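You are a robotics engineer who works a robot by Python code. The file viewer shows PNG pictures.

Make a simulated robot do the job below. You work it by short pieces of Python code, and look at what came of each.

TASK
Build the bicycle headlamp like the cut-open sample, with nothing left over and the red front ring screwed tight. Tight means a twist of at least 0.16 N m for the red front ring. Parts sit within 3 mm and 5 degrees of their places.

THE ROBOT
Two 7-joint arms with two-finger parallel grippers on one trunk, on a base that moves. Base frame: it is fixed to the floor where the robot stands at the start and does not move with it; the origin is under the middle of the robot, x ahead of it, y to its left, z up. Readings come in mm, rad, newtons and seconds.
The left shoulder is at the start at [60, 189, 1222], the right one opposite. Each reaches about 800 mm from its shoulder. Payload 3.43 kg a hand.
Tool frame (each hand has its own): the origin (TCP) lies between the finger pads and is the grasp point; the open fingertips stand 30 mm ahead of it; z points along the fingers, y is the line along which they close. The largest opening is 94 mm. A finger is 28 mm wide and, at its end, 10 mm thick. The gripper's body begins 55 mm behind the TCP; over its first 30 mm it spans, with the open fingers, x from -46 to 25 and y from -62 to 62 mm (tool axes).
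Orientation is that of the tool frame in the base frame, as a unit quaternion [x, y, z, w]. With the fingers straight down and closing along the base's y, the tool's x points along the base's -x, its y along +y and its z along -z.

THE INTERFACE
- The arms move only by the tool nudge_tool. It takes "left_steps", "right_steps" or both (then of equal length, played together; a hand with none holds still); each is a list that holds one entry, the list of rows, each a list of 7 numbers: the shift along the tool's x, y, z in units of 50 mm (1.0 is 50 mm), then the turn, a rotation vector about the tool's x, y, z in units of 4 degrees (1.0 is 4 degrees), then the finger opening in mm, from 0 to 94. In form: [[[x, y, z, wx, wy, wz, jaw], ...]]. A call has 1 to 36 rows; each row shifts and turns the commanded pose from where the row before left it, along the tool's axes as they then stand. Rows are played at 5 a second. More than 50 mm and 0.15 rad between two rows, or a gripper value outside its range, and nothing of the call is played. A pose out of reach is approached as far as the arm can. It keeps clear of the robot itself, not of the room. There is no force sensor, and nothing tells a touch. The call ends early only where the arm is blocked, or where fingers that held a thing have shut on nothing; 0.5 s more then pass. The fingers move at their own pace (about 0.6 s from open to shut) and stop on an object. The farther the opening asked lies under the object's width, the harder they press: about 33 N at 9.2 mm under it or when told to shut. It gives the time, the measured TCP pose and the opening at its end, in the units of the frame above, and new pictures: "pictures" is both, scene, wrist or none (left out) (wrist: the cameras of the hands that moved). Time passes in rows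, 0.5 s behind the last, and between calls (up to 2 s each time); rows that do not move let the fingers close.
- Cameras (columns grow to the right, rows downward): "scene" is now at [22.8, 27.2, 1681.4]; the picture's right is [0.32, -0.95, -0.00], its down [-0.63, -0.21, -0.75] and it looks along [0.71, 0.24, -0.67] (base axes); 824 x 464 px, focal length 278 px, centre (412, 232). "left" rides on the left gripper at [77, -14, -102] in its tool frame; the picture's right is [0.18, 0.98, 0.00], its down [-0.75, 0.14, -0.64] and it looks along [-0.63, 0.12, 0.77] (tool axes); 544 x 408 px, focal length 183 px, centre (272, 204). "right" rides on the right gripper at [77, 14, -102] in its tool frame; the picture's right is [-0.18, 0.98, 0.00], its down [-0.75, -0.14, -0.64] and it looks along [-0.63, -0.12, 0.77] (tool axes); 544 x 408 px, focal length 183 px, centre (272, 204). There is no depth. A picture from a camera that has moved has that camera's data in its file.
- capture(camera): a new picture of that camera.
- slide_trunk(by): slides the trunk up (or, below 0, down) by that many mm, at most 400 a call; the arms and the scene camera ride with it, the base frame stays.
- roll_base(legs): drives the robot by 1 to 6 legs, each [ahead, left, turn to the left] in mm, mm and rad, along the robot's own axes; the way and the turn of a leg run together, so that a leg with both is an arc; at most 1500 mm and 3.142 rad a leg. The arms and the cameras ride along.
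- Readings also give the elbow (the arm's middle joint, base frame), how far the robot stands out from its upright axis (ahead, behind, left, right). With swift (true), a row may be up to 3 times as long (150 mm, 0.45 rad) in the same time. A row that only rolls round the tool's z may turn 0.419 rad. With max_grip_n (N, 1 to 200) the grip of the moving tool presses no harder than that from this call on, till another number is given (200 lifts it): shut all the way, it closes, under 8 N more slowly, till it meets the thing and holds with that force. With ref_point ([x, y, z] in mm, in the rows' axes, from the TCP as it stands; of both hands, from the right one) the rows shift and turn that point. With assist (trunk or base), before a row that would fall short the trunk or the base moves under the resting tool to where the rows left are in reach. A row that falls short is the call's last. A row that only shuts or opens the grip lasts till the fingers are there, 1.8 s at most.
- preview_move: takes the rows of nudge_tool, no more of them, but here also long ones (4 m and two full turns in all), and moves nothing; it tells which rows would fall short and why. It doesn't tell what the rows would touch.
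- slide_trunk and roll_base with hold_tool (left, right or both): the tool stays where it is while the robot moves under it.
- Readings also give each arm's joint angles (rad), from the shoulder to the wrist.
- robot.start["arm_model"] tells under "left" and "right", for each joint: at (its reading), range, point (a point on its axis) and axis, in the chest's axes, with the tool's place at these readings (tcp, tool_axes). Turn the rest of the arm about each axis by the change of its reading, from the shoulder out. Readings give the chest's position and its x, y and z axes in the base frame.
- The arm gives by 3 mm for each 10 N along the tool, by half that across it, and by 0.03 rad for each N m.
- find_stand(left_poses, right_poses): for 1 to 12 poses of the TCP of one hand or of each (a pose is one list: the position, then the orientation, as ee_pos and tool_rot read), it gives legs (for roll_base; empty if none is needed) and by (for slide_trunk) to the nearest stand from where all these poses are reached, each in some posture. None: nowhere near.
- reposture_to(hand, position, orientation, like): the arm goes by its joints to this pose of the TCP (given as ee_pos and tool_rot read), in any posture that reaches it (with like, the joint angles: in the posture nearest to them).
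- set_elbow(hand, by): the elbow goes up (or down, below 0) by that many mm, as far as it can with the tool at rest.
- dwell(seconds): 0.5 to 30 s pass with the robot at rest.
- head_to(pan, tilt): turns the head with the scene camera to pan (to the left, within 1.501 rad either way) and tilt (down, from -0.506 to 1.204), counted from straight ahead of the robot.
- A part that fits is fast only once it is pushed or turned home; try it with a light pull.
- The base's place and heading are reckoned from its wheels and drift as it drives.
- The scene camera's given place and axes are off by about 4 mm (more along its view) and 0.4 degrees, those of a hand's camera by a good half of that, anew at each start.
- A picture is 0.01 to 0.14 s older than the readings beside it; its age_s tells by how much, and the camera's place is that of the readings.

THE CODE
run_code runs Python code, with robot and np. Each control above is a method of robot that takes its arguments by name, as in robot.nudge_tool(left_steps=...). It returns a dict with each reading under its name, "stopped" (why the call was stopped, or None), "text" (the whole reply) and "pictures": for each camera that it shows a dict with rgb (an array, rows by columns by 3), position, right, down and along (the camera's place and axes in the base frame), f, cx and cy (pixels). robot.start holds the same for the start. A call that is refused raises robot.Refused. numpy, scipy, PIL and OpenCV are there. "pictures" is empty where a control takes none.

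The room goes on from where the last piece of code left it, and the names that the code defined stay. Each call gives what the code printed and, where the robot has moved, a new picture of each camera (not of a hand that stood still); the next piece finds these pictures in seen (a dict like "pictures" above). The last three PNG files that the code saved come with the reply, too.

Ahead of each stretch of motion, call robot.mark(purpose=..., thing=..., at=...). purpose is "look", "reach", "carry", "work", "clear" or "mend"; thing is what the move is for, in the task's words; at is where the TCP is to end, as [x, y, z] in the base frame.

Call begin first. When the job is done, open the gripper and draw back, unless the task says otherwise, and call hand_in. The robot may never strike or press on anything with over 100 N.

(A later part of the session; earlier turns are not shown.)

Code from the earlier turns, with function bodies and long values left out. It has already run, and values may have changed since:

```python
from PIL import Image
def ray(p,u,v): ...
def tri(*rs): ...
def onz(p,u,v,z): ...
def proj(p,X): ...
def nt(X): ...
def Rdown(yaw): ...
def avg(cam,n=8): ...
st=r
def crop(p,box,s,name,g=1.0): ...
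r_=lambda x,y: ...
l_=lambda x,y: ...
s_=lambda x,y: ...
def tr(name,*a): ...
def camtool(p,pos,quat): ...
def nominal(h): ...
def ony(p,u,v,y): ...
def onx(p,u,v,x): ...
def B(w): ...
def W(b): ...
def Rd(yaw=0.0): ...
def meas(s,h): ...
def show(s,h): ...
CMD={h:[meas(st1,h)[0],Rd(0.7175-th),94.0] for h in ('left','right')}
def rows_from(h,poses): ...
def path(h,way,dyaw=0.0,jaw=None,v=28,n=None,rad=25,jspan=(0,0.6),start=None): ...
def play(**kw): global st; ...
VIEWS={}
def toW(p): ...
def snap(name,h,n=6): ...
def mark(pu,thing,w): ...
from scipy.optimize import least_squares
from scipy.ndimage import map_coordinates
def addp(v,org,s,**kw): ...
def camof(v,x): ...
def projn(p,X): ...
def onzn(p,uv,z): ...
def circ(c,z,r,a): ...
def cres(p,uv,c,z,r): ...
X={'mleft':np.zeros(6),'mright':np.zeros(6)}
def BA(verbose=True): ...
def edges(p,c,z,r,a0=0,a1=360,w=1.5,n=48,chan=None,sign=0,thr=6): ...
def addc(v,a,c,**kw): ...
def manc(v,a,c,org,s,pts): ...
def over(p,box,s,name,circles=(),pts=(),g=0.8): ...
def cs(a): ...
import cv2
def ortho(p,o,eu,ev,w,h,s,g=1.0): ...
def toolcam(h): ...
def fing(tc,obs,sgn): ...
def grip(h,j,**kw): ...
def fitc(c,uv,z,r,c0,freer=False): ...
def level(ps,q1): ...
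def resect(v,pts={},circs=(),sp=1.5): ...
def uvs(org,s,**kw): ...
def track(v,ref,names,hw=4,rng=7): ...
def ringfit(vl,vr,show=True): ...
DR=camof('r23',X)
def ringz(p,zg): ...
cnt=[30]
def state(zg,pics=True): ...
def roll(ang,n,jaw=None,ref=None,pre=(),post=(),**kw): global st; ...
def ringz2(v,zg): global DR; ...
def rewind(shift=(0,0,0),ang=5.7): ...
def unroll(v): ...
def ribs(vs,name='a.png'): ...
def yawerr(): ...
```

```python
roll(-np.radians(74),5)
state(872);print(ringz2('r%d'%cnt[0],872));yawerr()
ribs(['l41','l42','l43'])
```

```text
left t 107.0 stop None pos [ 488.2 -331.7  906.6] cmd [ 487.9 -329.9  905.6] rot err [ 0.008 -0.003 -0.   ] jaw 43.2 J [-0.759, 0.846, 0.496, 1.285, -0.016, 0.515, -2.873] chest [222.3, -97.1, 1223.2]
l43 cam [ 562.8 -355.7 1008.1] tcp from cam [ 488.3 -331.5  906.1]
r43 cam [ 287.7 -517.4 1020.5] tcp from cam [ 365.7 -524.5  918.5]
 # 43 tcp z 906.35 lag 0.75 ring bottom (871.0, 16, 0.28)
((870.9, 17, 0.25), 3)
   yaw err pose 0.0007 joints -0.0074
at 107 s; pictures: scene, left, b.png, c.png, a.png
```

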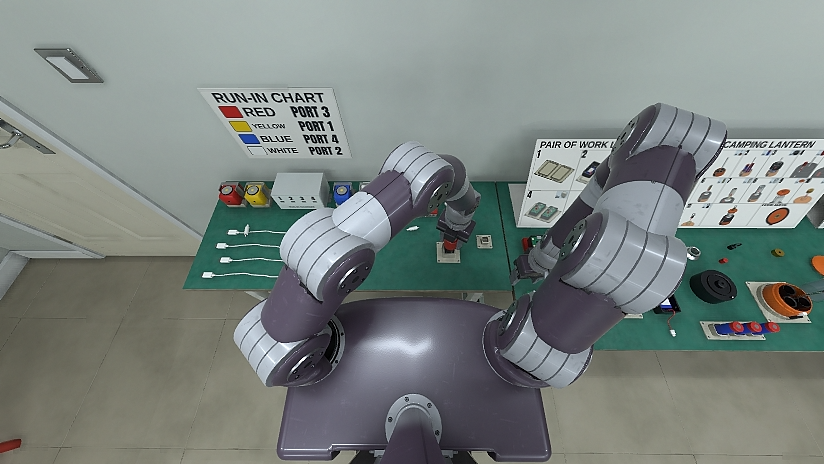

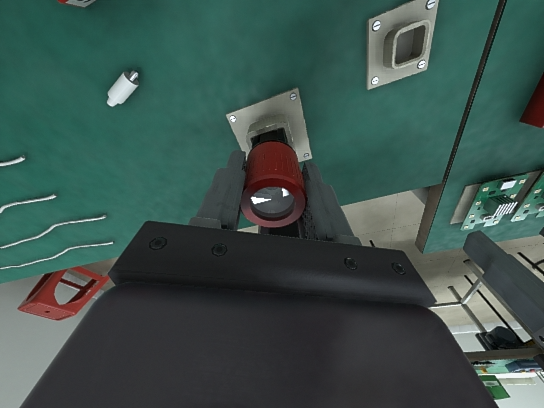

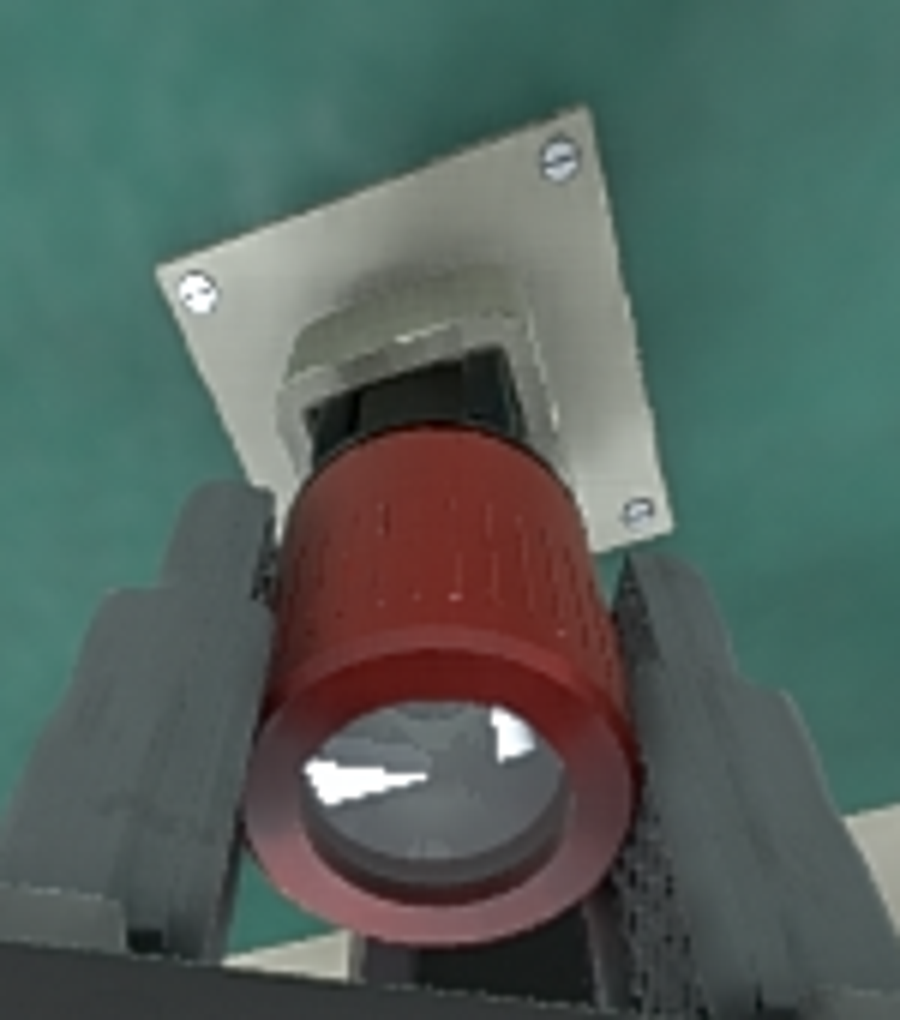

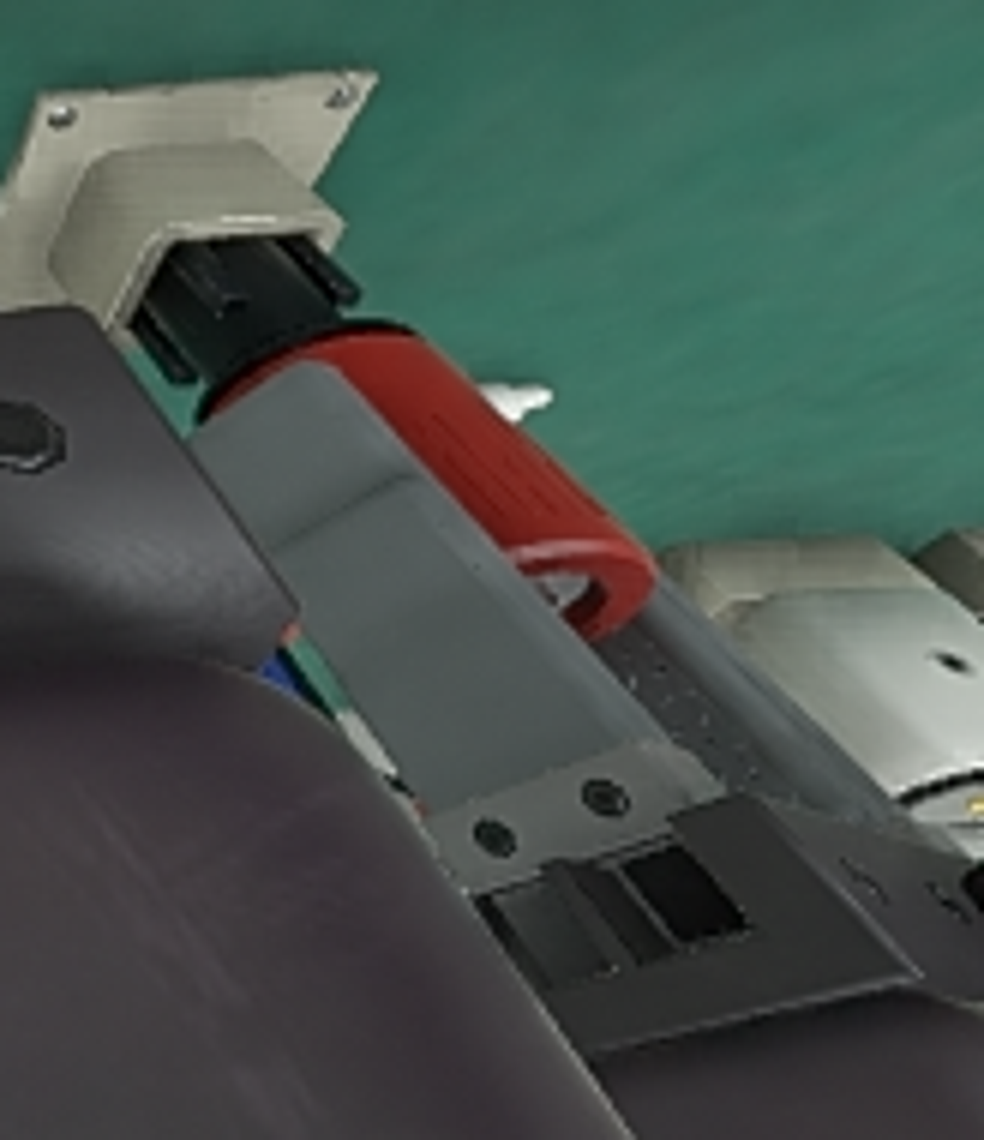

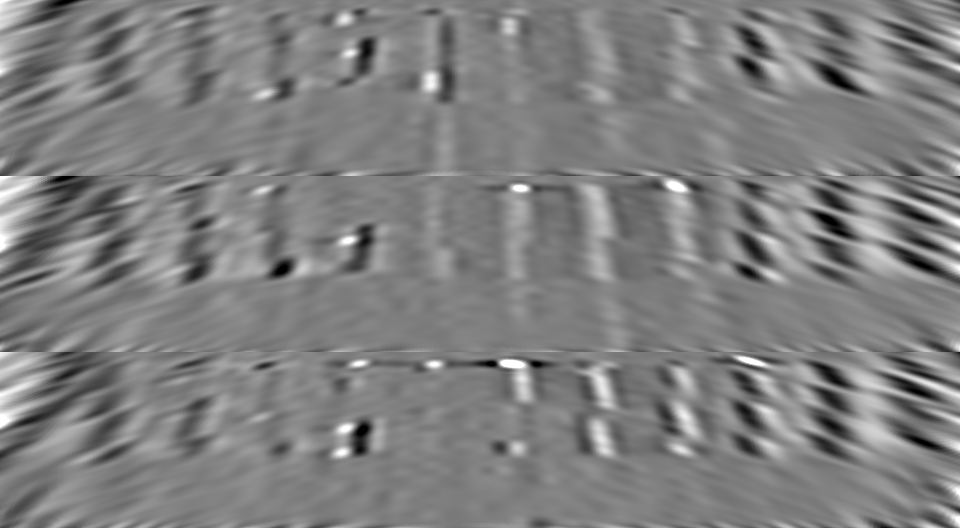

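```python
rewind()
state(871,False);print(ringz2('r%d'%cnt[0],871));yawerr()
roll(-np.radians(65),5,jaw=0,pre=[[0,0,0,0,0,0,0],[0,0,0.8/50,0,0,0,0]])
state(871);print(ringz2('r%d'%cnt[0],871));yawerr()
ribs(['l43','l44','l45'])
```

```text
left t 110.9 stop None pos [ 488.4 -331.6  907.1] cmd [ 487.9 -329.9  905.6] rot err [ 0.001 -0.002  0.002] jaw 56.6 J [-0.756, 0.84, 0.506, 1.283, -0.003, 0.511, 2.819] chest [222.3, -97.4, 1223.2]
l44 cam [ 537.3 -391.9 1009.8] tcp from cam [ 488.4 -330.7  907.8]
r44 cam [ 287.5 -517.6 1020.5] tcp from cam [ 365.5 -524.7  918.5]
 # 44 tcp z 907.45 lag 1.85 ring bottom (871.75, 12, 0.26)
((871.5, 12, 0.19), 3)
   yaw err pose 0.0031 joints -0.0011
left t 113.7 stop None pos [ 488.6 -331.4  906.7] cmd [ 487.9 -329.9  904.8] rot err [0.002 0.004 0.001] jaw 43.4 J [-0.754, 0.843, 0.506, 1.278, 0.0, 0.517, 1.676] chest [222.0, -97.2, 1223.2]
l45 cam [ 453.5 -401.5 1010.9] tcp from cam [ 488.2 -331.3  908.9]
r45 cam [ 287.7 -517.4 1020.4] tcp from cam [ 365.7 -524.5  918.4]
 # 45 tcp z 907.8 lag 3.0 ring bottom (870.9, 32, 0.19)
((870.85, 32, 0.23), 3)
   yaw err pose 0.002 joints -0.005
at 114 s; pictures: scene, left, b.png, c.png, a.png
```

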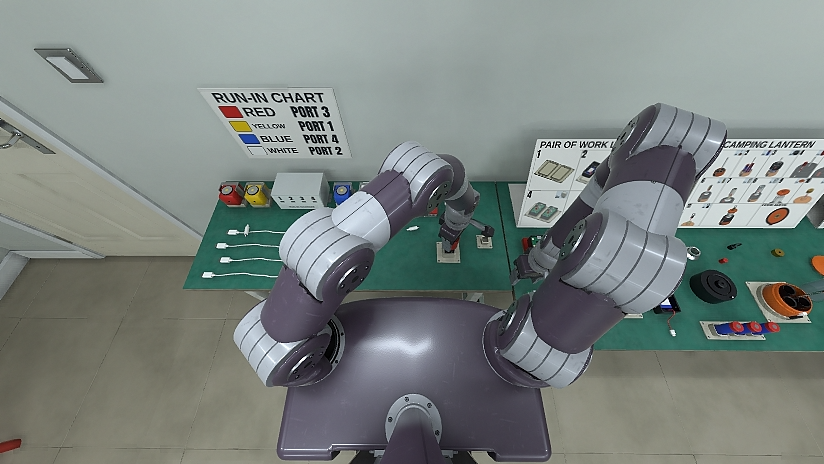

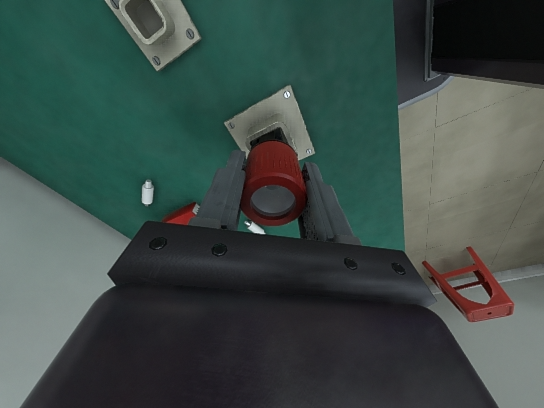

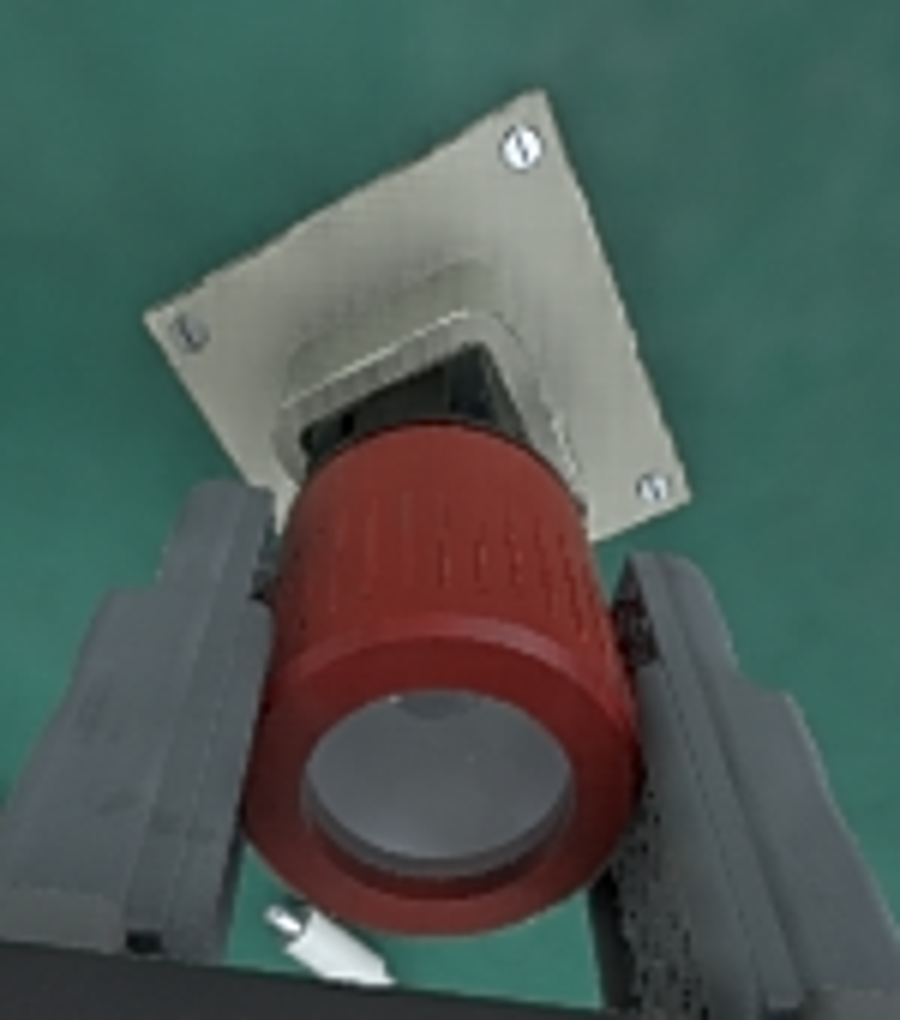

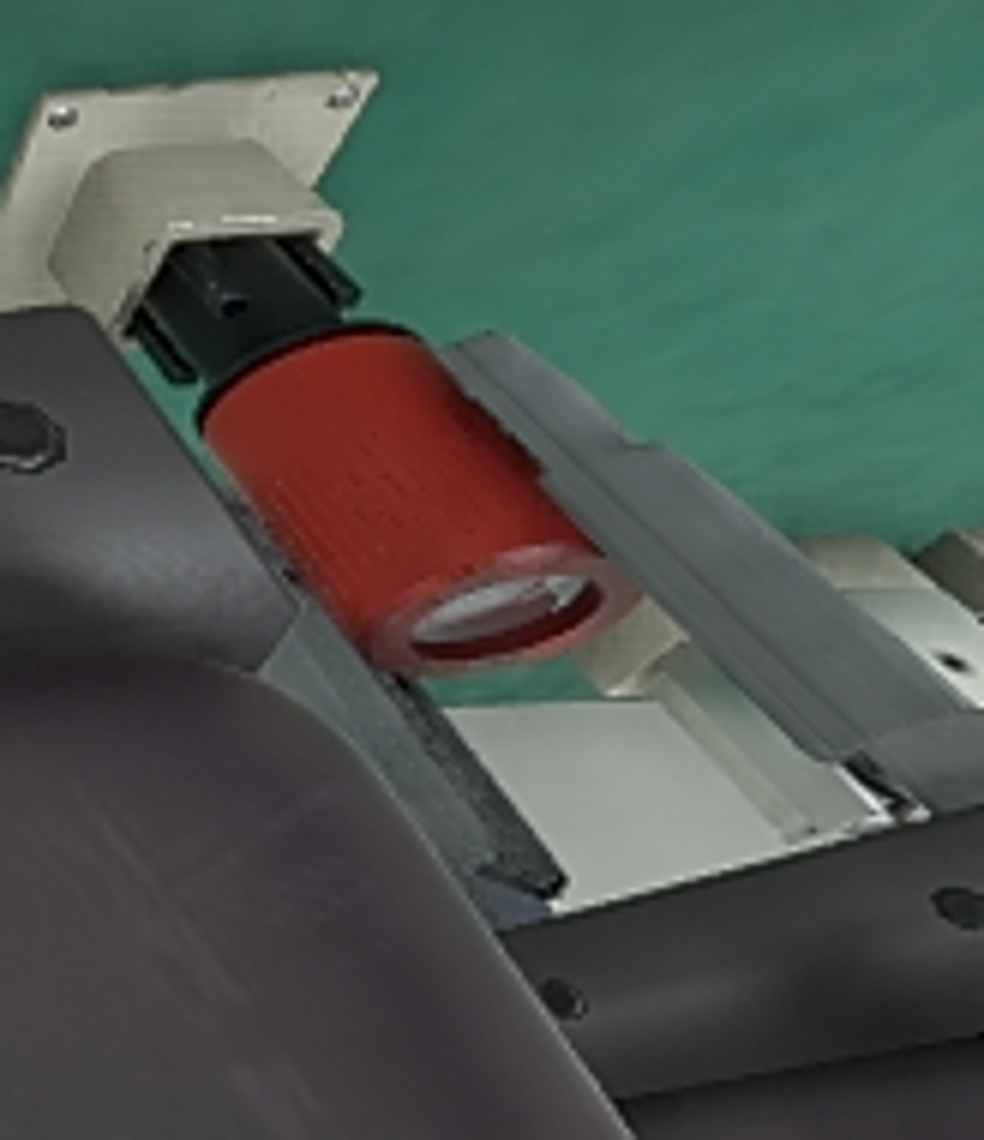

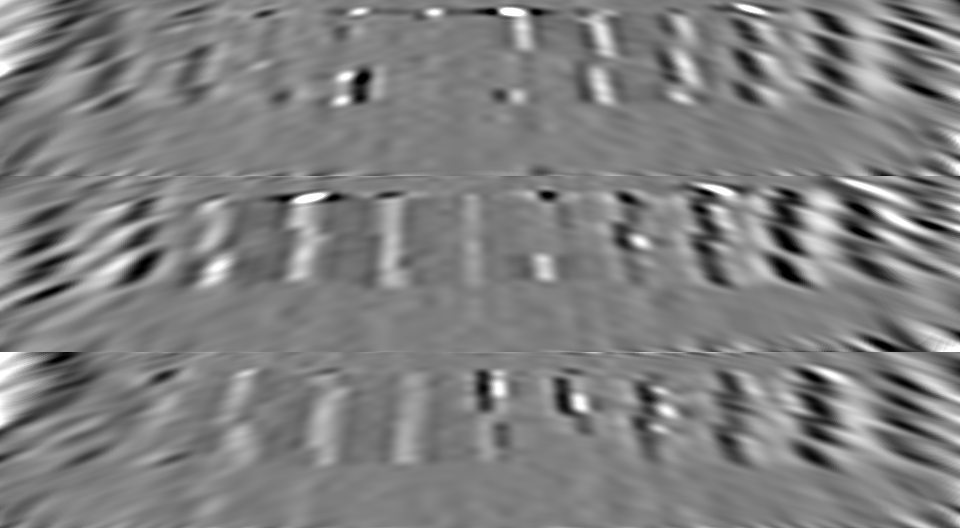

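```python
roll(-np.radians(75),6)
state(871);print(ringz2('r%d'%cnt[0],871));yawerr()
ribs(['l43','l45','l46'])
```

```text
left t 115.4 stop None pos [ 487.5 -331.1  905.4] cmd [ 487.9 -329.9  904.8] rot err [0.003 0.005 0.006] jaw 44.1 J [-0.754, 0.846, 0.506, 1.271, 0.0, 0.524, 0.372] chest [222.1, -98.2, 1225.5]
l46 cam [ 413.  -316.  1009.2] tcp from cam [ 489.8 -331.4  907.2]
r46 cam [ 287.5 -517.4 1020.5] tcp from cam [ 365.5 -524.5  918.5]
 # 46 tcp z 906.3 lag 1.5 ring bottom (870.8, 23, 0.34)
((871.0, 23, 0.34), 3)
   yaw err pose 0.0065 joints -0.0
at 115 s; pictures: scene, left, b.png, c.png, a.png
```

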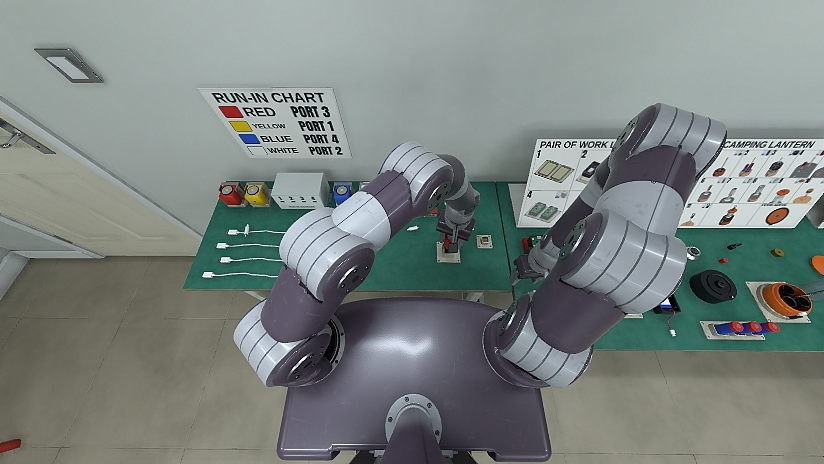

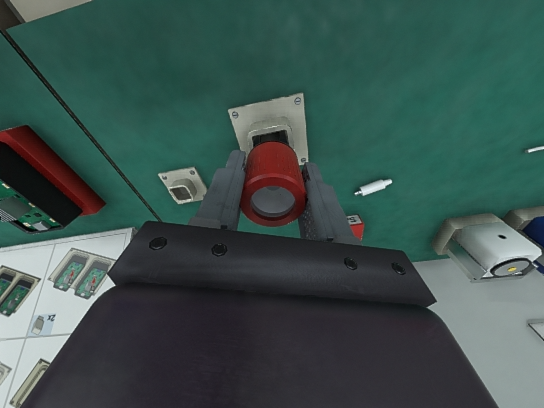

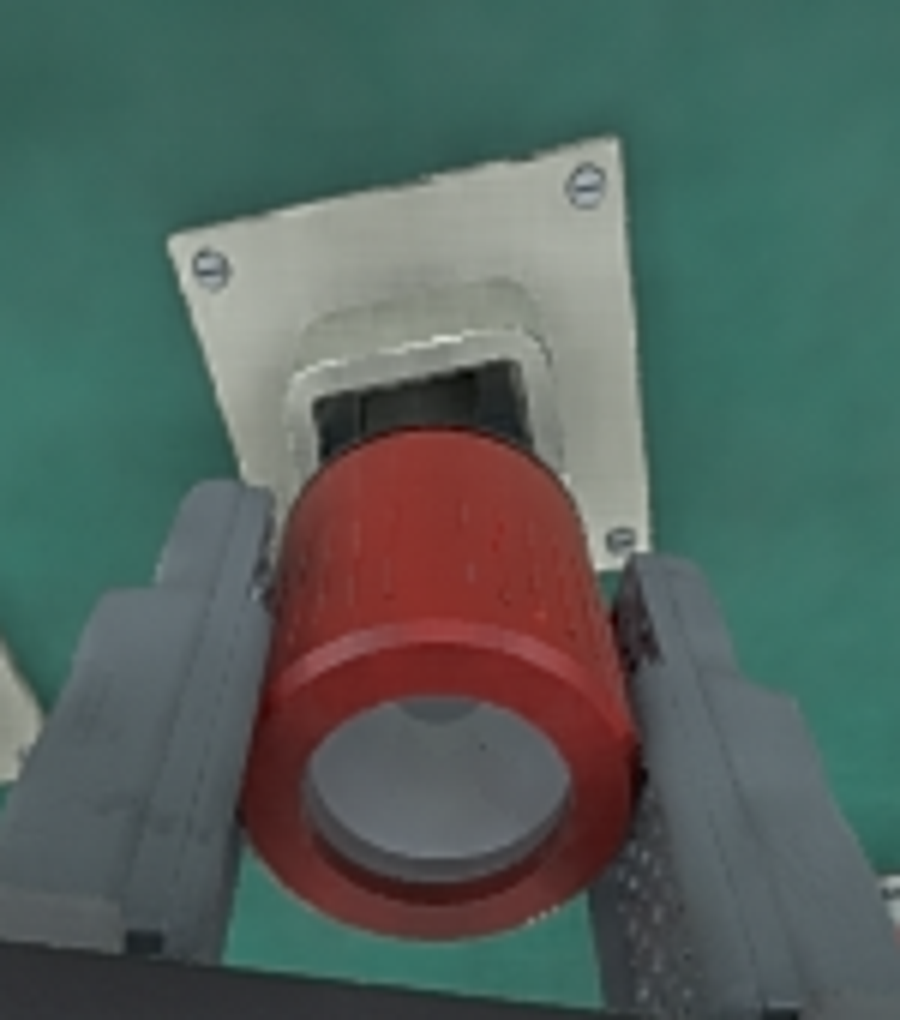

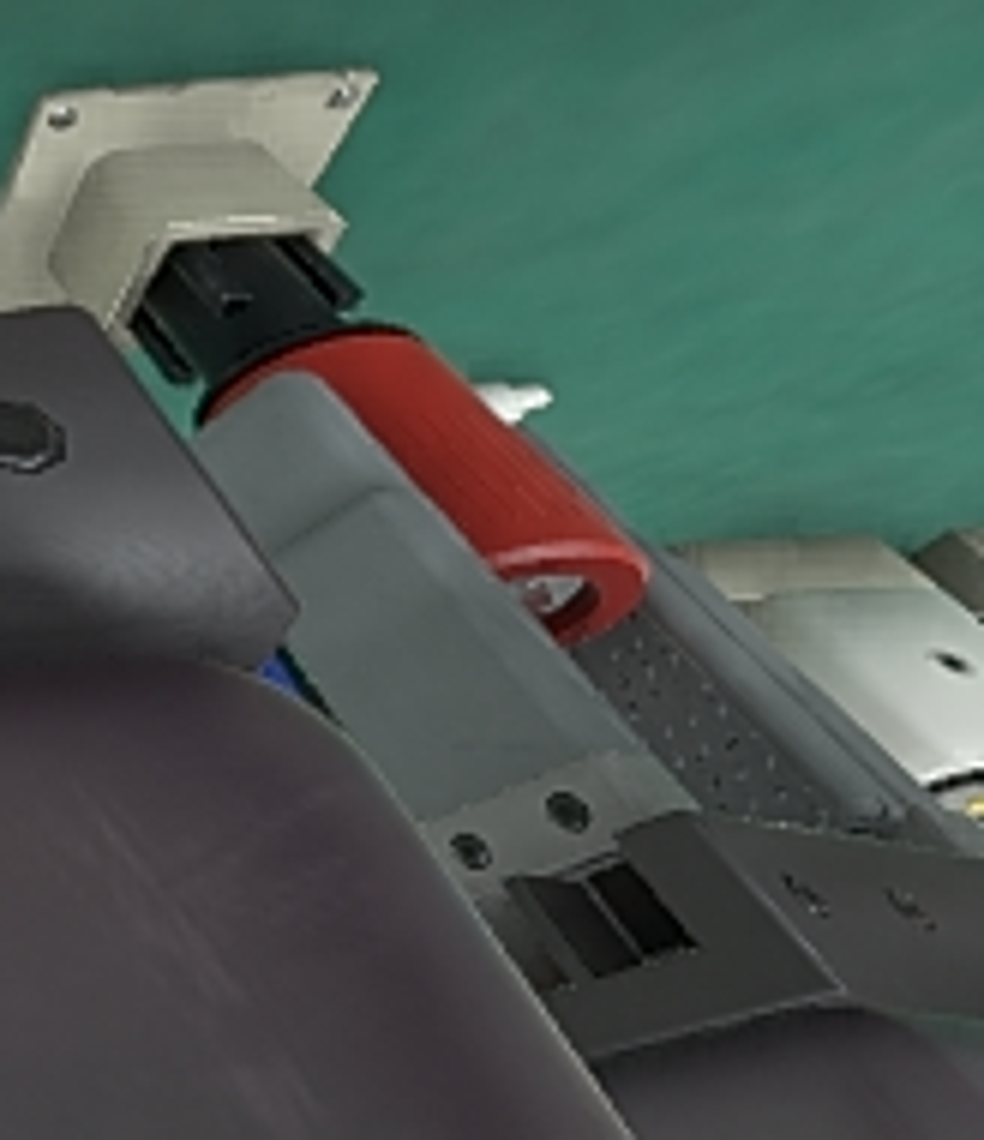

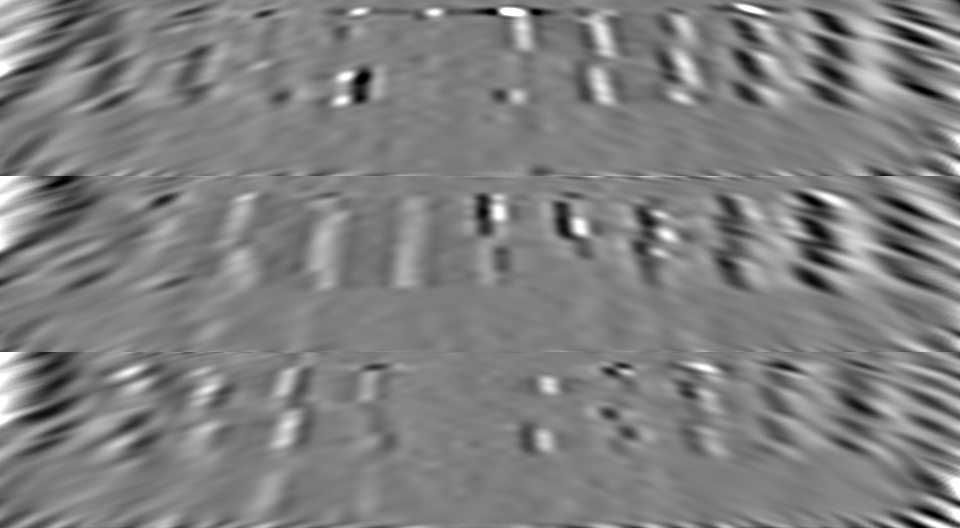

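```python
roll(-np.radians(14),3,pre=[[0,0,0,0,0,0,0]],max_grip_n=20)
state(871);print(ringz2('r%d'%cnt[0],871));yawerr()
ribs(['l45','l46','l47'])
```

```text
left t 116.5 stop None pos [ 487.7 -331.7  905.1] cmd [ 487.9 -329.9  904.8] rot err [0.001 0.002 0.007] jaw 43.5 J [-0.756, 0.841, 0.511, 1.276, -0.005, 0.513, 0.136] chest [222.0, -97.4, 1224.6]
l47 cam [ 418.  -297.8 1008.7] tcp from cam [ 488.7 -331.4  906.7]
r47 cam [ 287.8 -517.4 1020.5] tcp from cam [ 365.8 -524.5  918.5]
 # 47 tcp z 905.9 lag 1.1 ring bottom (870.4, 22, 0.27)
((870.4, 22, 0.35), 3)
   yaw err pose 0.0071 joints 0.002
at 116 s; pictures: scene, left, b.png, c.png, a.png
```

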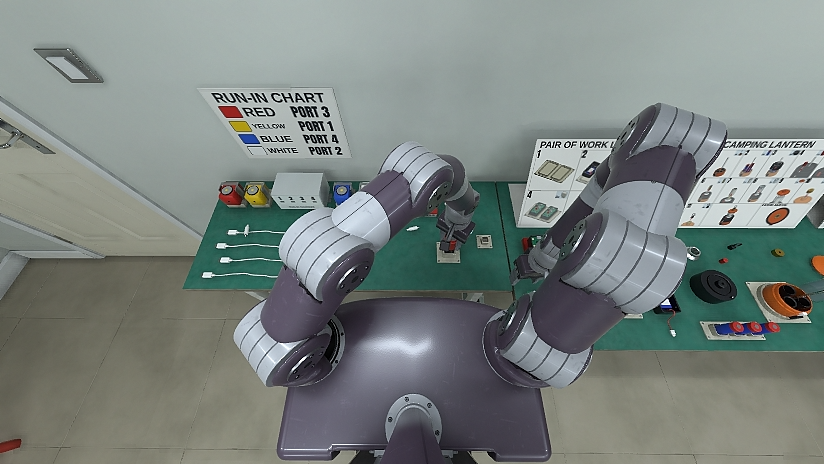

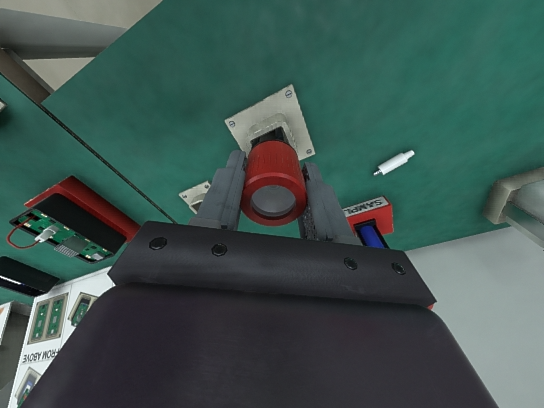

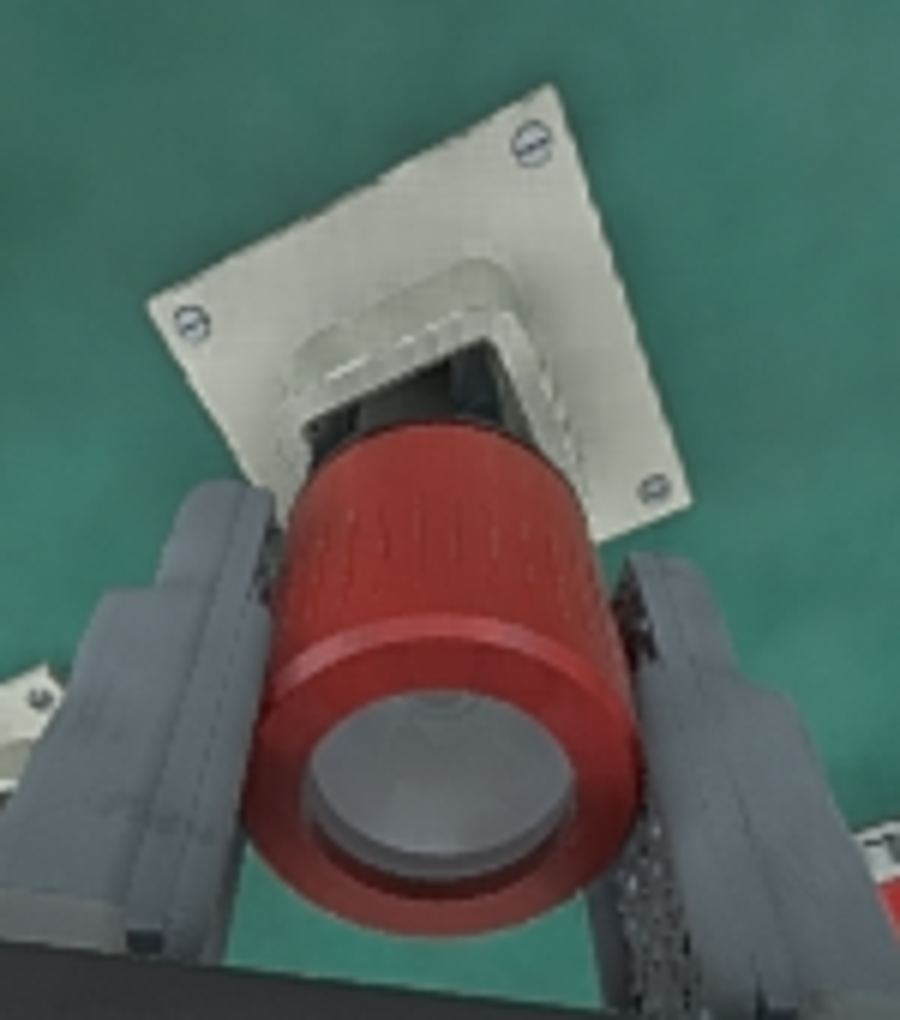

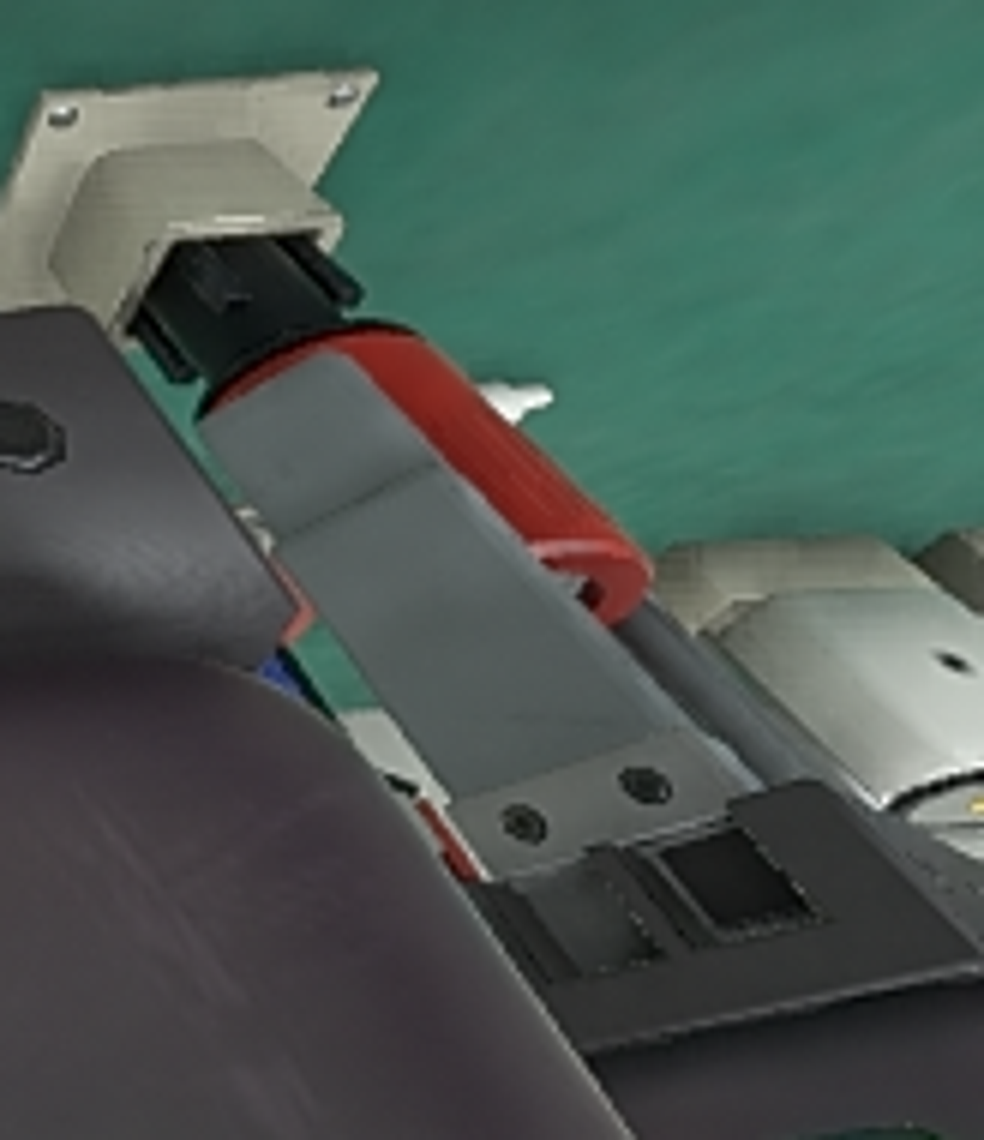

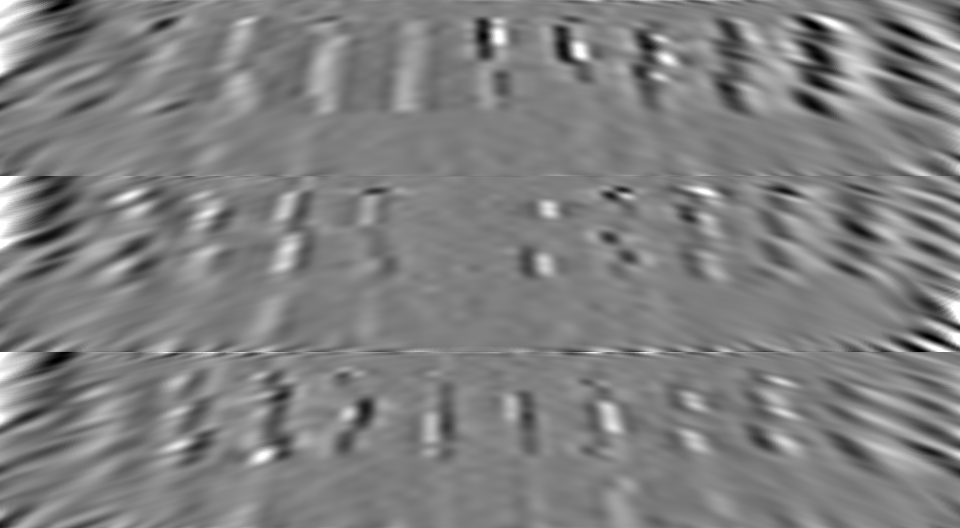

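```python
mark('clear','red front ring',[430,-150,1020])
grip('left',80)
state(871);print(ringz2('r%d'%cnt[0],871));yawerr()
# picture-based change of the hand's pose on release
a,b=VIEWS['l47'],VIEWS['l48']
A=cv2.cvtColor(np.clip(a['rgb'],0,255).astype(np.uint8),cv2.COLOR_RGB2GRAY);Bq=cv2.cvtColor(np.clip(b['rgb']*a['rgb'][:80].mean()/b['rgb'][:80].mean(),0,255).astype(np.uint8),cv2.COLOR_RGB2GRAY)
m=np.full(A.shape,255,np.uint8);cv2.fillPoly(m,[np.array([[195,135],[345,135],[385,215],[450,290],[510,408],[5,408],[85,260],[140,200]])],0)
f0=cv2.goodFeaturesToTrack(A,80,0.02,7,mask=m);f1,ok,_=cv2.calcOpticalFlowPyrLK(A,Bq,f0,None,winSize=(11,11),maxLevel=1)
f0=f0[ok[:,0]==1,0]+.5;f1=f1[ok[:,0]==1,0]+.5
c0=camof('l47',{**X,'vl47':np.zeros(6)});Xs=onzn(c0,f0,810)
s=least_squares(lambda d:(projn(camof('l47',{**X,'vl47':d}),Xs)-f1).ravel(),np.zeros(6),loss='soft_l1',f_scale=0.1);print('change mm / mrad',s.x,len(f0))
```

```text
left t 117.2 stop None pos [ 489.2 -333.   906.6] cmd [ 487.9 -329.9  904.8] rot err [0.004 0.002 0.005] jaw 80.3 J [-0.757, 0.843, 0.51, 1.272, -0.005, 0.517, 0.134] chest [221.9, -97.5, 1224.7]
l48 cam [ 417.  -298.4 1008.9] tcp from cam [ 487.8 -332.   906.9]
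r48 cam [ 287.6 -517.5 1020.5] tcp from cam [ 365.6 -524.6  918.5]
 # 48 tcp z 906.75 lag 1.95 ring bottom (871.1, 13, 0.17)
((870.9, 13, 0.18), 3)
   yaw err pose 0.0051 joints -0.001
change mm / mrad [-0.196 -0.974  0.025  1.193 -0.037 -4.625] 80
at 117 s; pictures: scene, left, b.png, c.png
```

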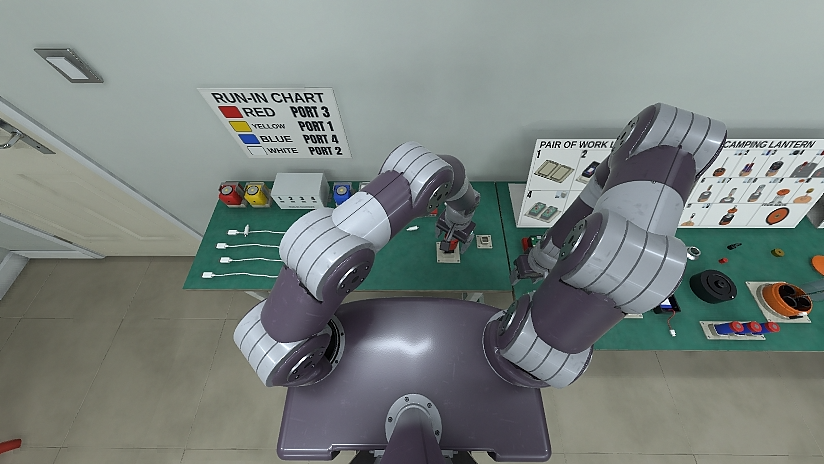

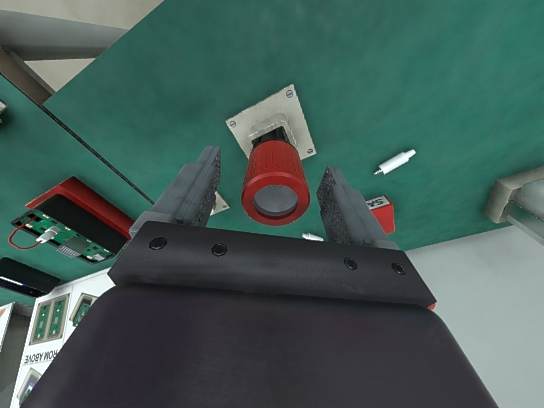

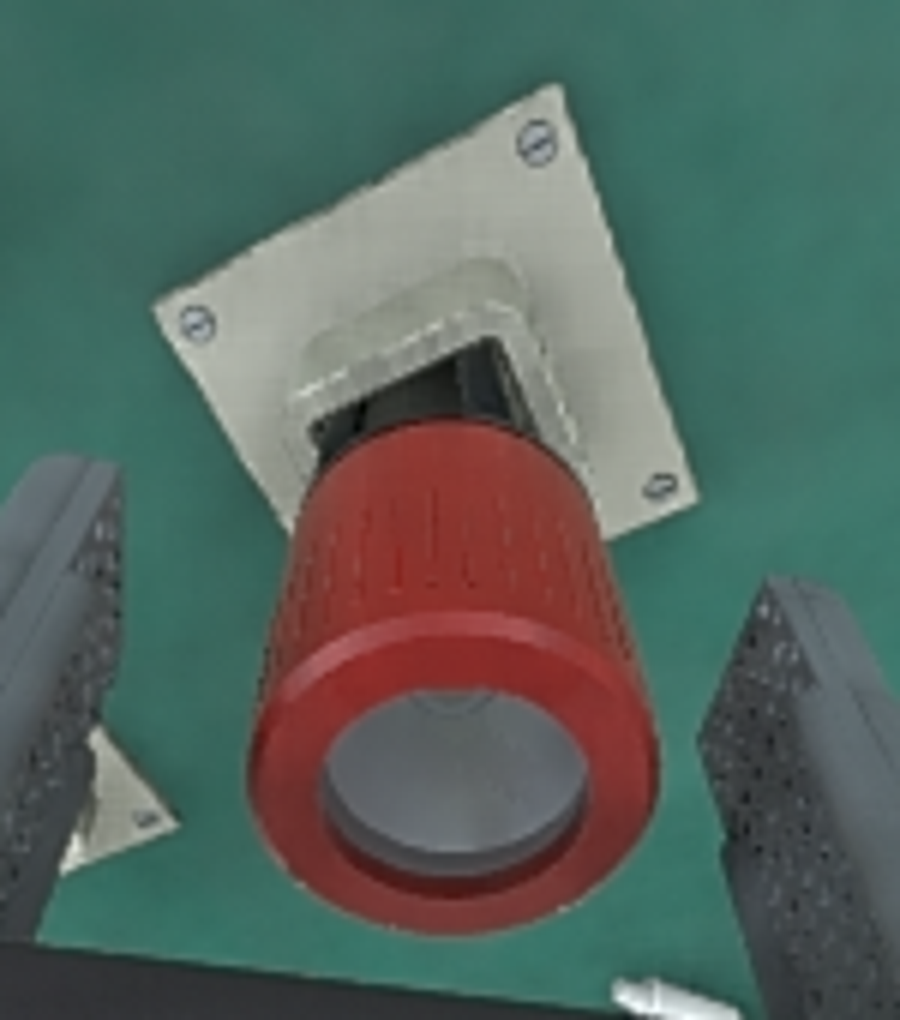

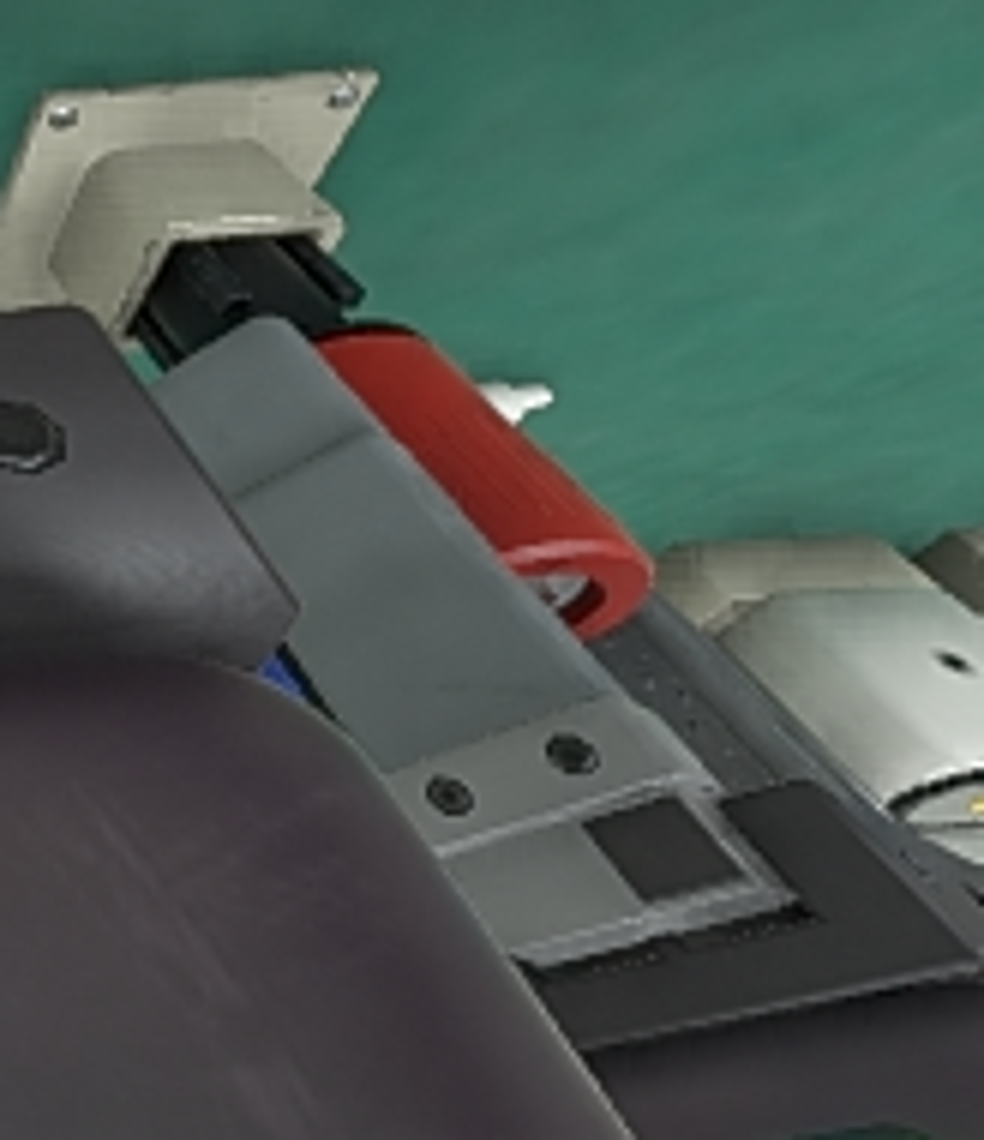

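```python
ang={34:324,36:651,37:814,38:977,39:977,40:1072,42:1232,43:1306,44:1306,45:1371,46:1446,47:1460,48:1460}
prof=[]
for k,A_ in ang.items():
    v='r%d'%k;ringz2(v,871);p=VIEWS[v];d=DR
    zs=np.arange(858,884,0.1);I=[]
    for a in np.radians(np.arange(165,196,1)):
        u=projn(d,np.c_[np.tile(X['aH']+22*np.array([np.cos(a),np.sin(a)]),(len(zs),1)),zs])
        I.append([map_coordinates(p['rgb'][...,c],[u[:,1]-.5,u[:,0]-.5],order=1) for c in range(3)])
    I=np.mean(I,0);gr=I[1]-I[0]*0.3;rd=I[0]-I[1]*0.5
    g0=gr[10:40].mean();r0=rd[-45:-15].mean()
    zg=zs[40]+np.clip((gr[40:150]-gr[-45:-15].mean())/(g0-gr[-45:-15].mean()),-1,2).sum()*0.1
    zr=zs[-45]-((rd[60:-45]-rd[10:40].mean())/(r0-rd[10:40].mean())).sum()*0.1
    print(k,A_,round(zg,2),round(zr,2),'gap',round(zr-zg,2))
```

```text
34 324 876.4 875.16 gap -1.24
36 651 875.74 874.06 gap -1.69
37 814 871.27 873.12 gap 1.85
38 977 874.45 872.21 gap -2.24
39 977 867.23 870.33 gap 3.1
40 1072 875.98 872.74 gap -3.24
42 1232 873.68 870.79 gap -2.88
43 1306 873.69 870.67 gap -3.01
44 1306 866.15 869.97 gap 3.82
45 1371 874.01 869.91 gap -4.11
46 1446 875.11 870.86 gap -4.25
47 1460 873.96 870.57 gap -3.39
48 1460 874.41 870.85 gap -3.56
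at 117 s; pictures: none, as the robot has not moved
```

```python
mark('work','red front ring',[488,-330,906])
grip('left',0,max_grip_n=20)
state(871,False);yawerr()
roll(-np.radians(7),3)
state(871,False);yawerr()
ribs(['l47','l49','l50'])
ims=[crop(VIEWS[v],(425,215,495,280),10,None,0.7) for v in ('r49','r50')]
Image.fromarray(np.hstack([np.array(i) for i in ims])).save('b.png')
ims=[crop(VIEWS[v],(238,135,310,230),10,None,0.8) for v in ('l49','l50')]
Image.fromarray(np.hstack([np.array(i) for i in ims])).save('c.png')
```

```text
left t 118.9 stop None pos [ 489.2 -332.3  906.4] cmd [ 487.9 -329.9  904.8] rot err [0.005 0.006 0.005] jaw 43.1 J [-0.756, 0.846, 0.506, 1.269, -0.002, 0.525, 0.131] chest [221.8, -97.3, 1224.7]
l49 cam [ 418.  -299.6 1009.7] tcp from cam [ 488.8 -333.1  907.7]
r49 cam [ 287.7 -517.4 1020.5] tcp from cam [ 365.7 -524.5  918.5]
 # 49 tcp z 907.05 lag 2.25 ring bottom (870.55, 18, 0.46)
   yaw err pose 0.0052 joints -0.0004
left t 119.8 stop None pos [ 488.9 -331.3  906.1] cmd [ 487.9 -329.9  904.8] rot err [0.005 0.003 0.023] jaw 43.7 J [-0.756, 0.843, 0.51, 1.274, -0.005, 0.518, 0.026] chest [221.5, -97.0, 1224.7]
l50 cam [ 420.6 -289.9 1008.2] tcp from cam [ 486.7 -331.8  906.2]
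r50 cam [ 287.7 -517.3 1020.5] tcp from cam [ 365.7 -524.4  918.5]
 # 50 tcp z 906.15 lag 1.35 ring bottom (870.8, 15, 0.48)
   yaw err pose 0.0214 joints 0.0141
at 120 s; pictures: scene, left, a.png, b.png, c.png
```

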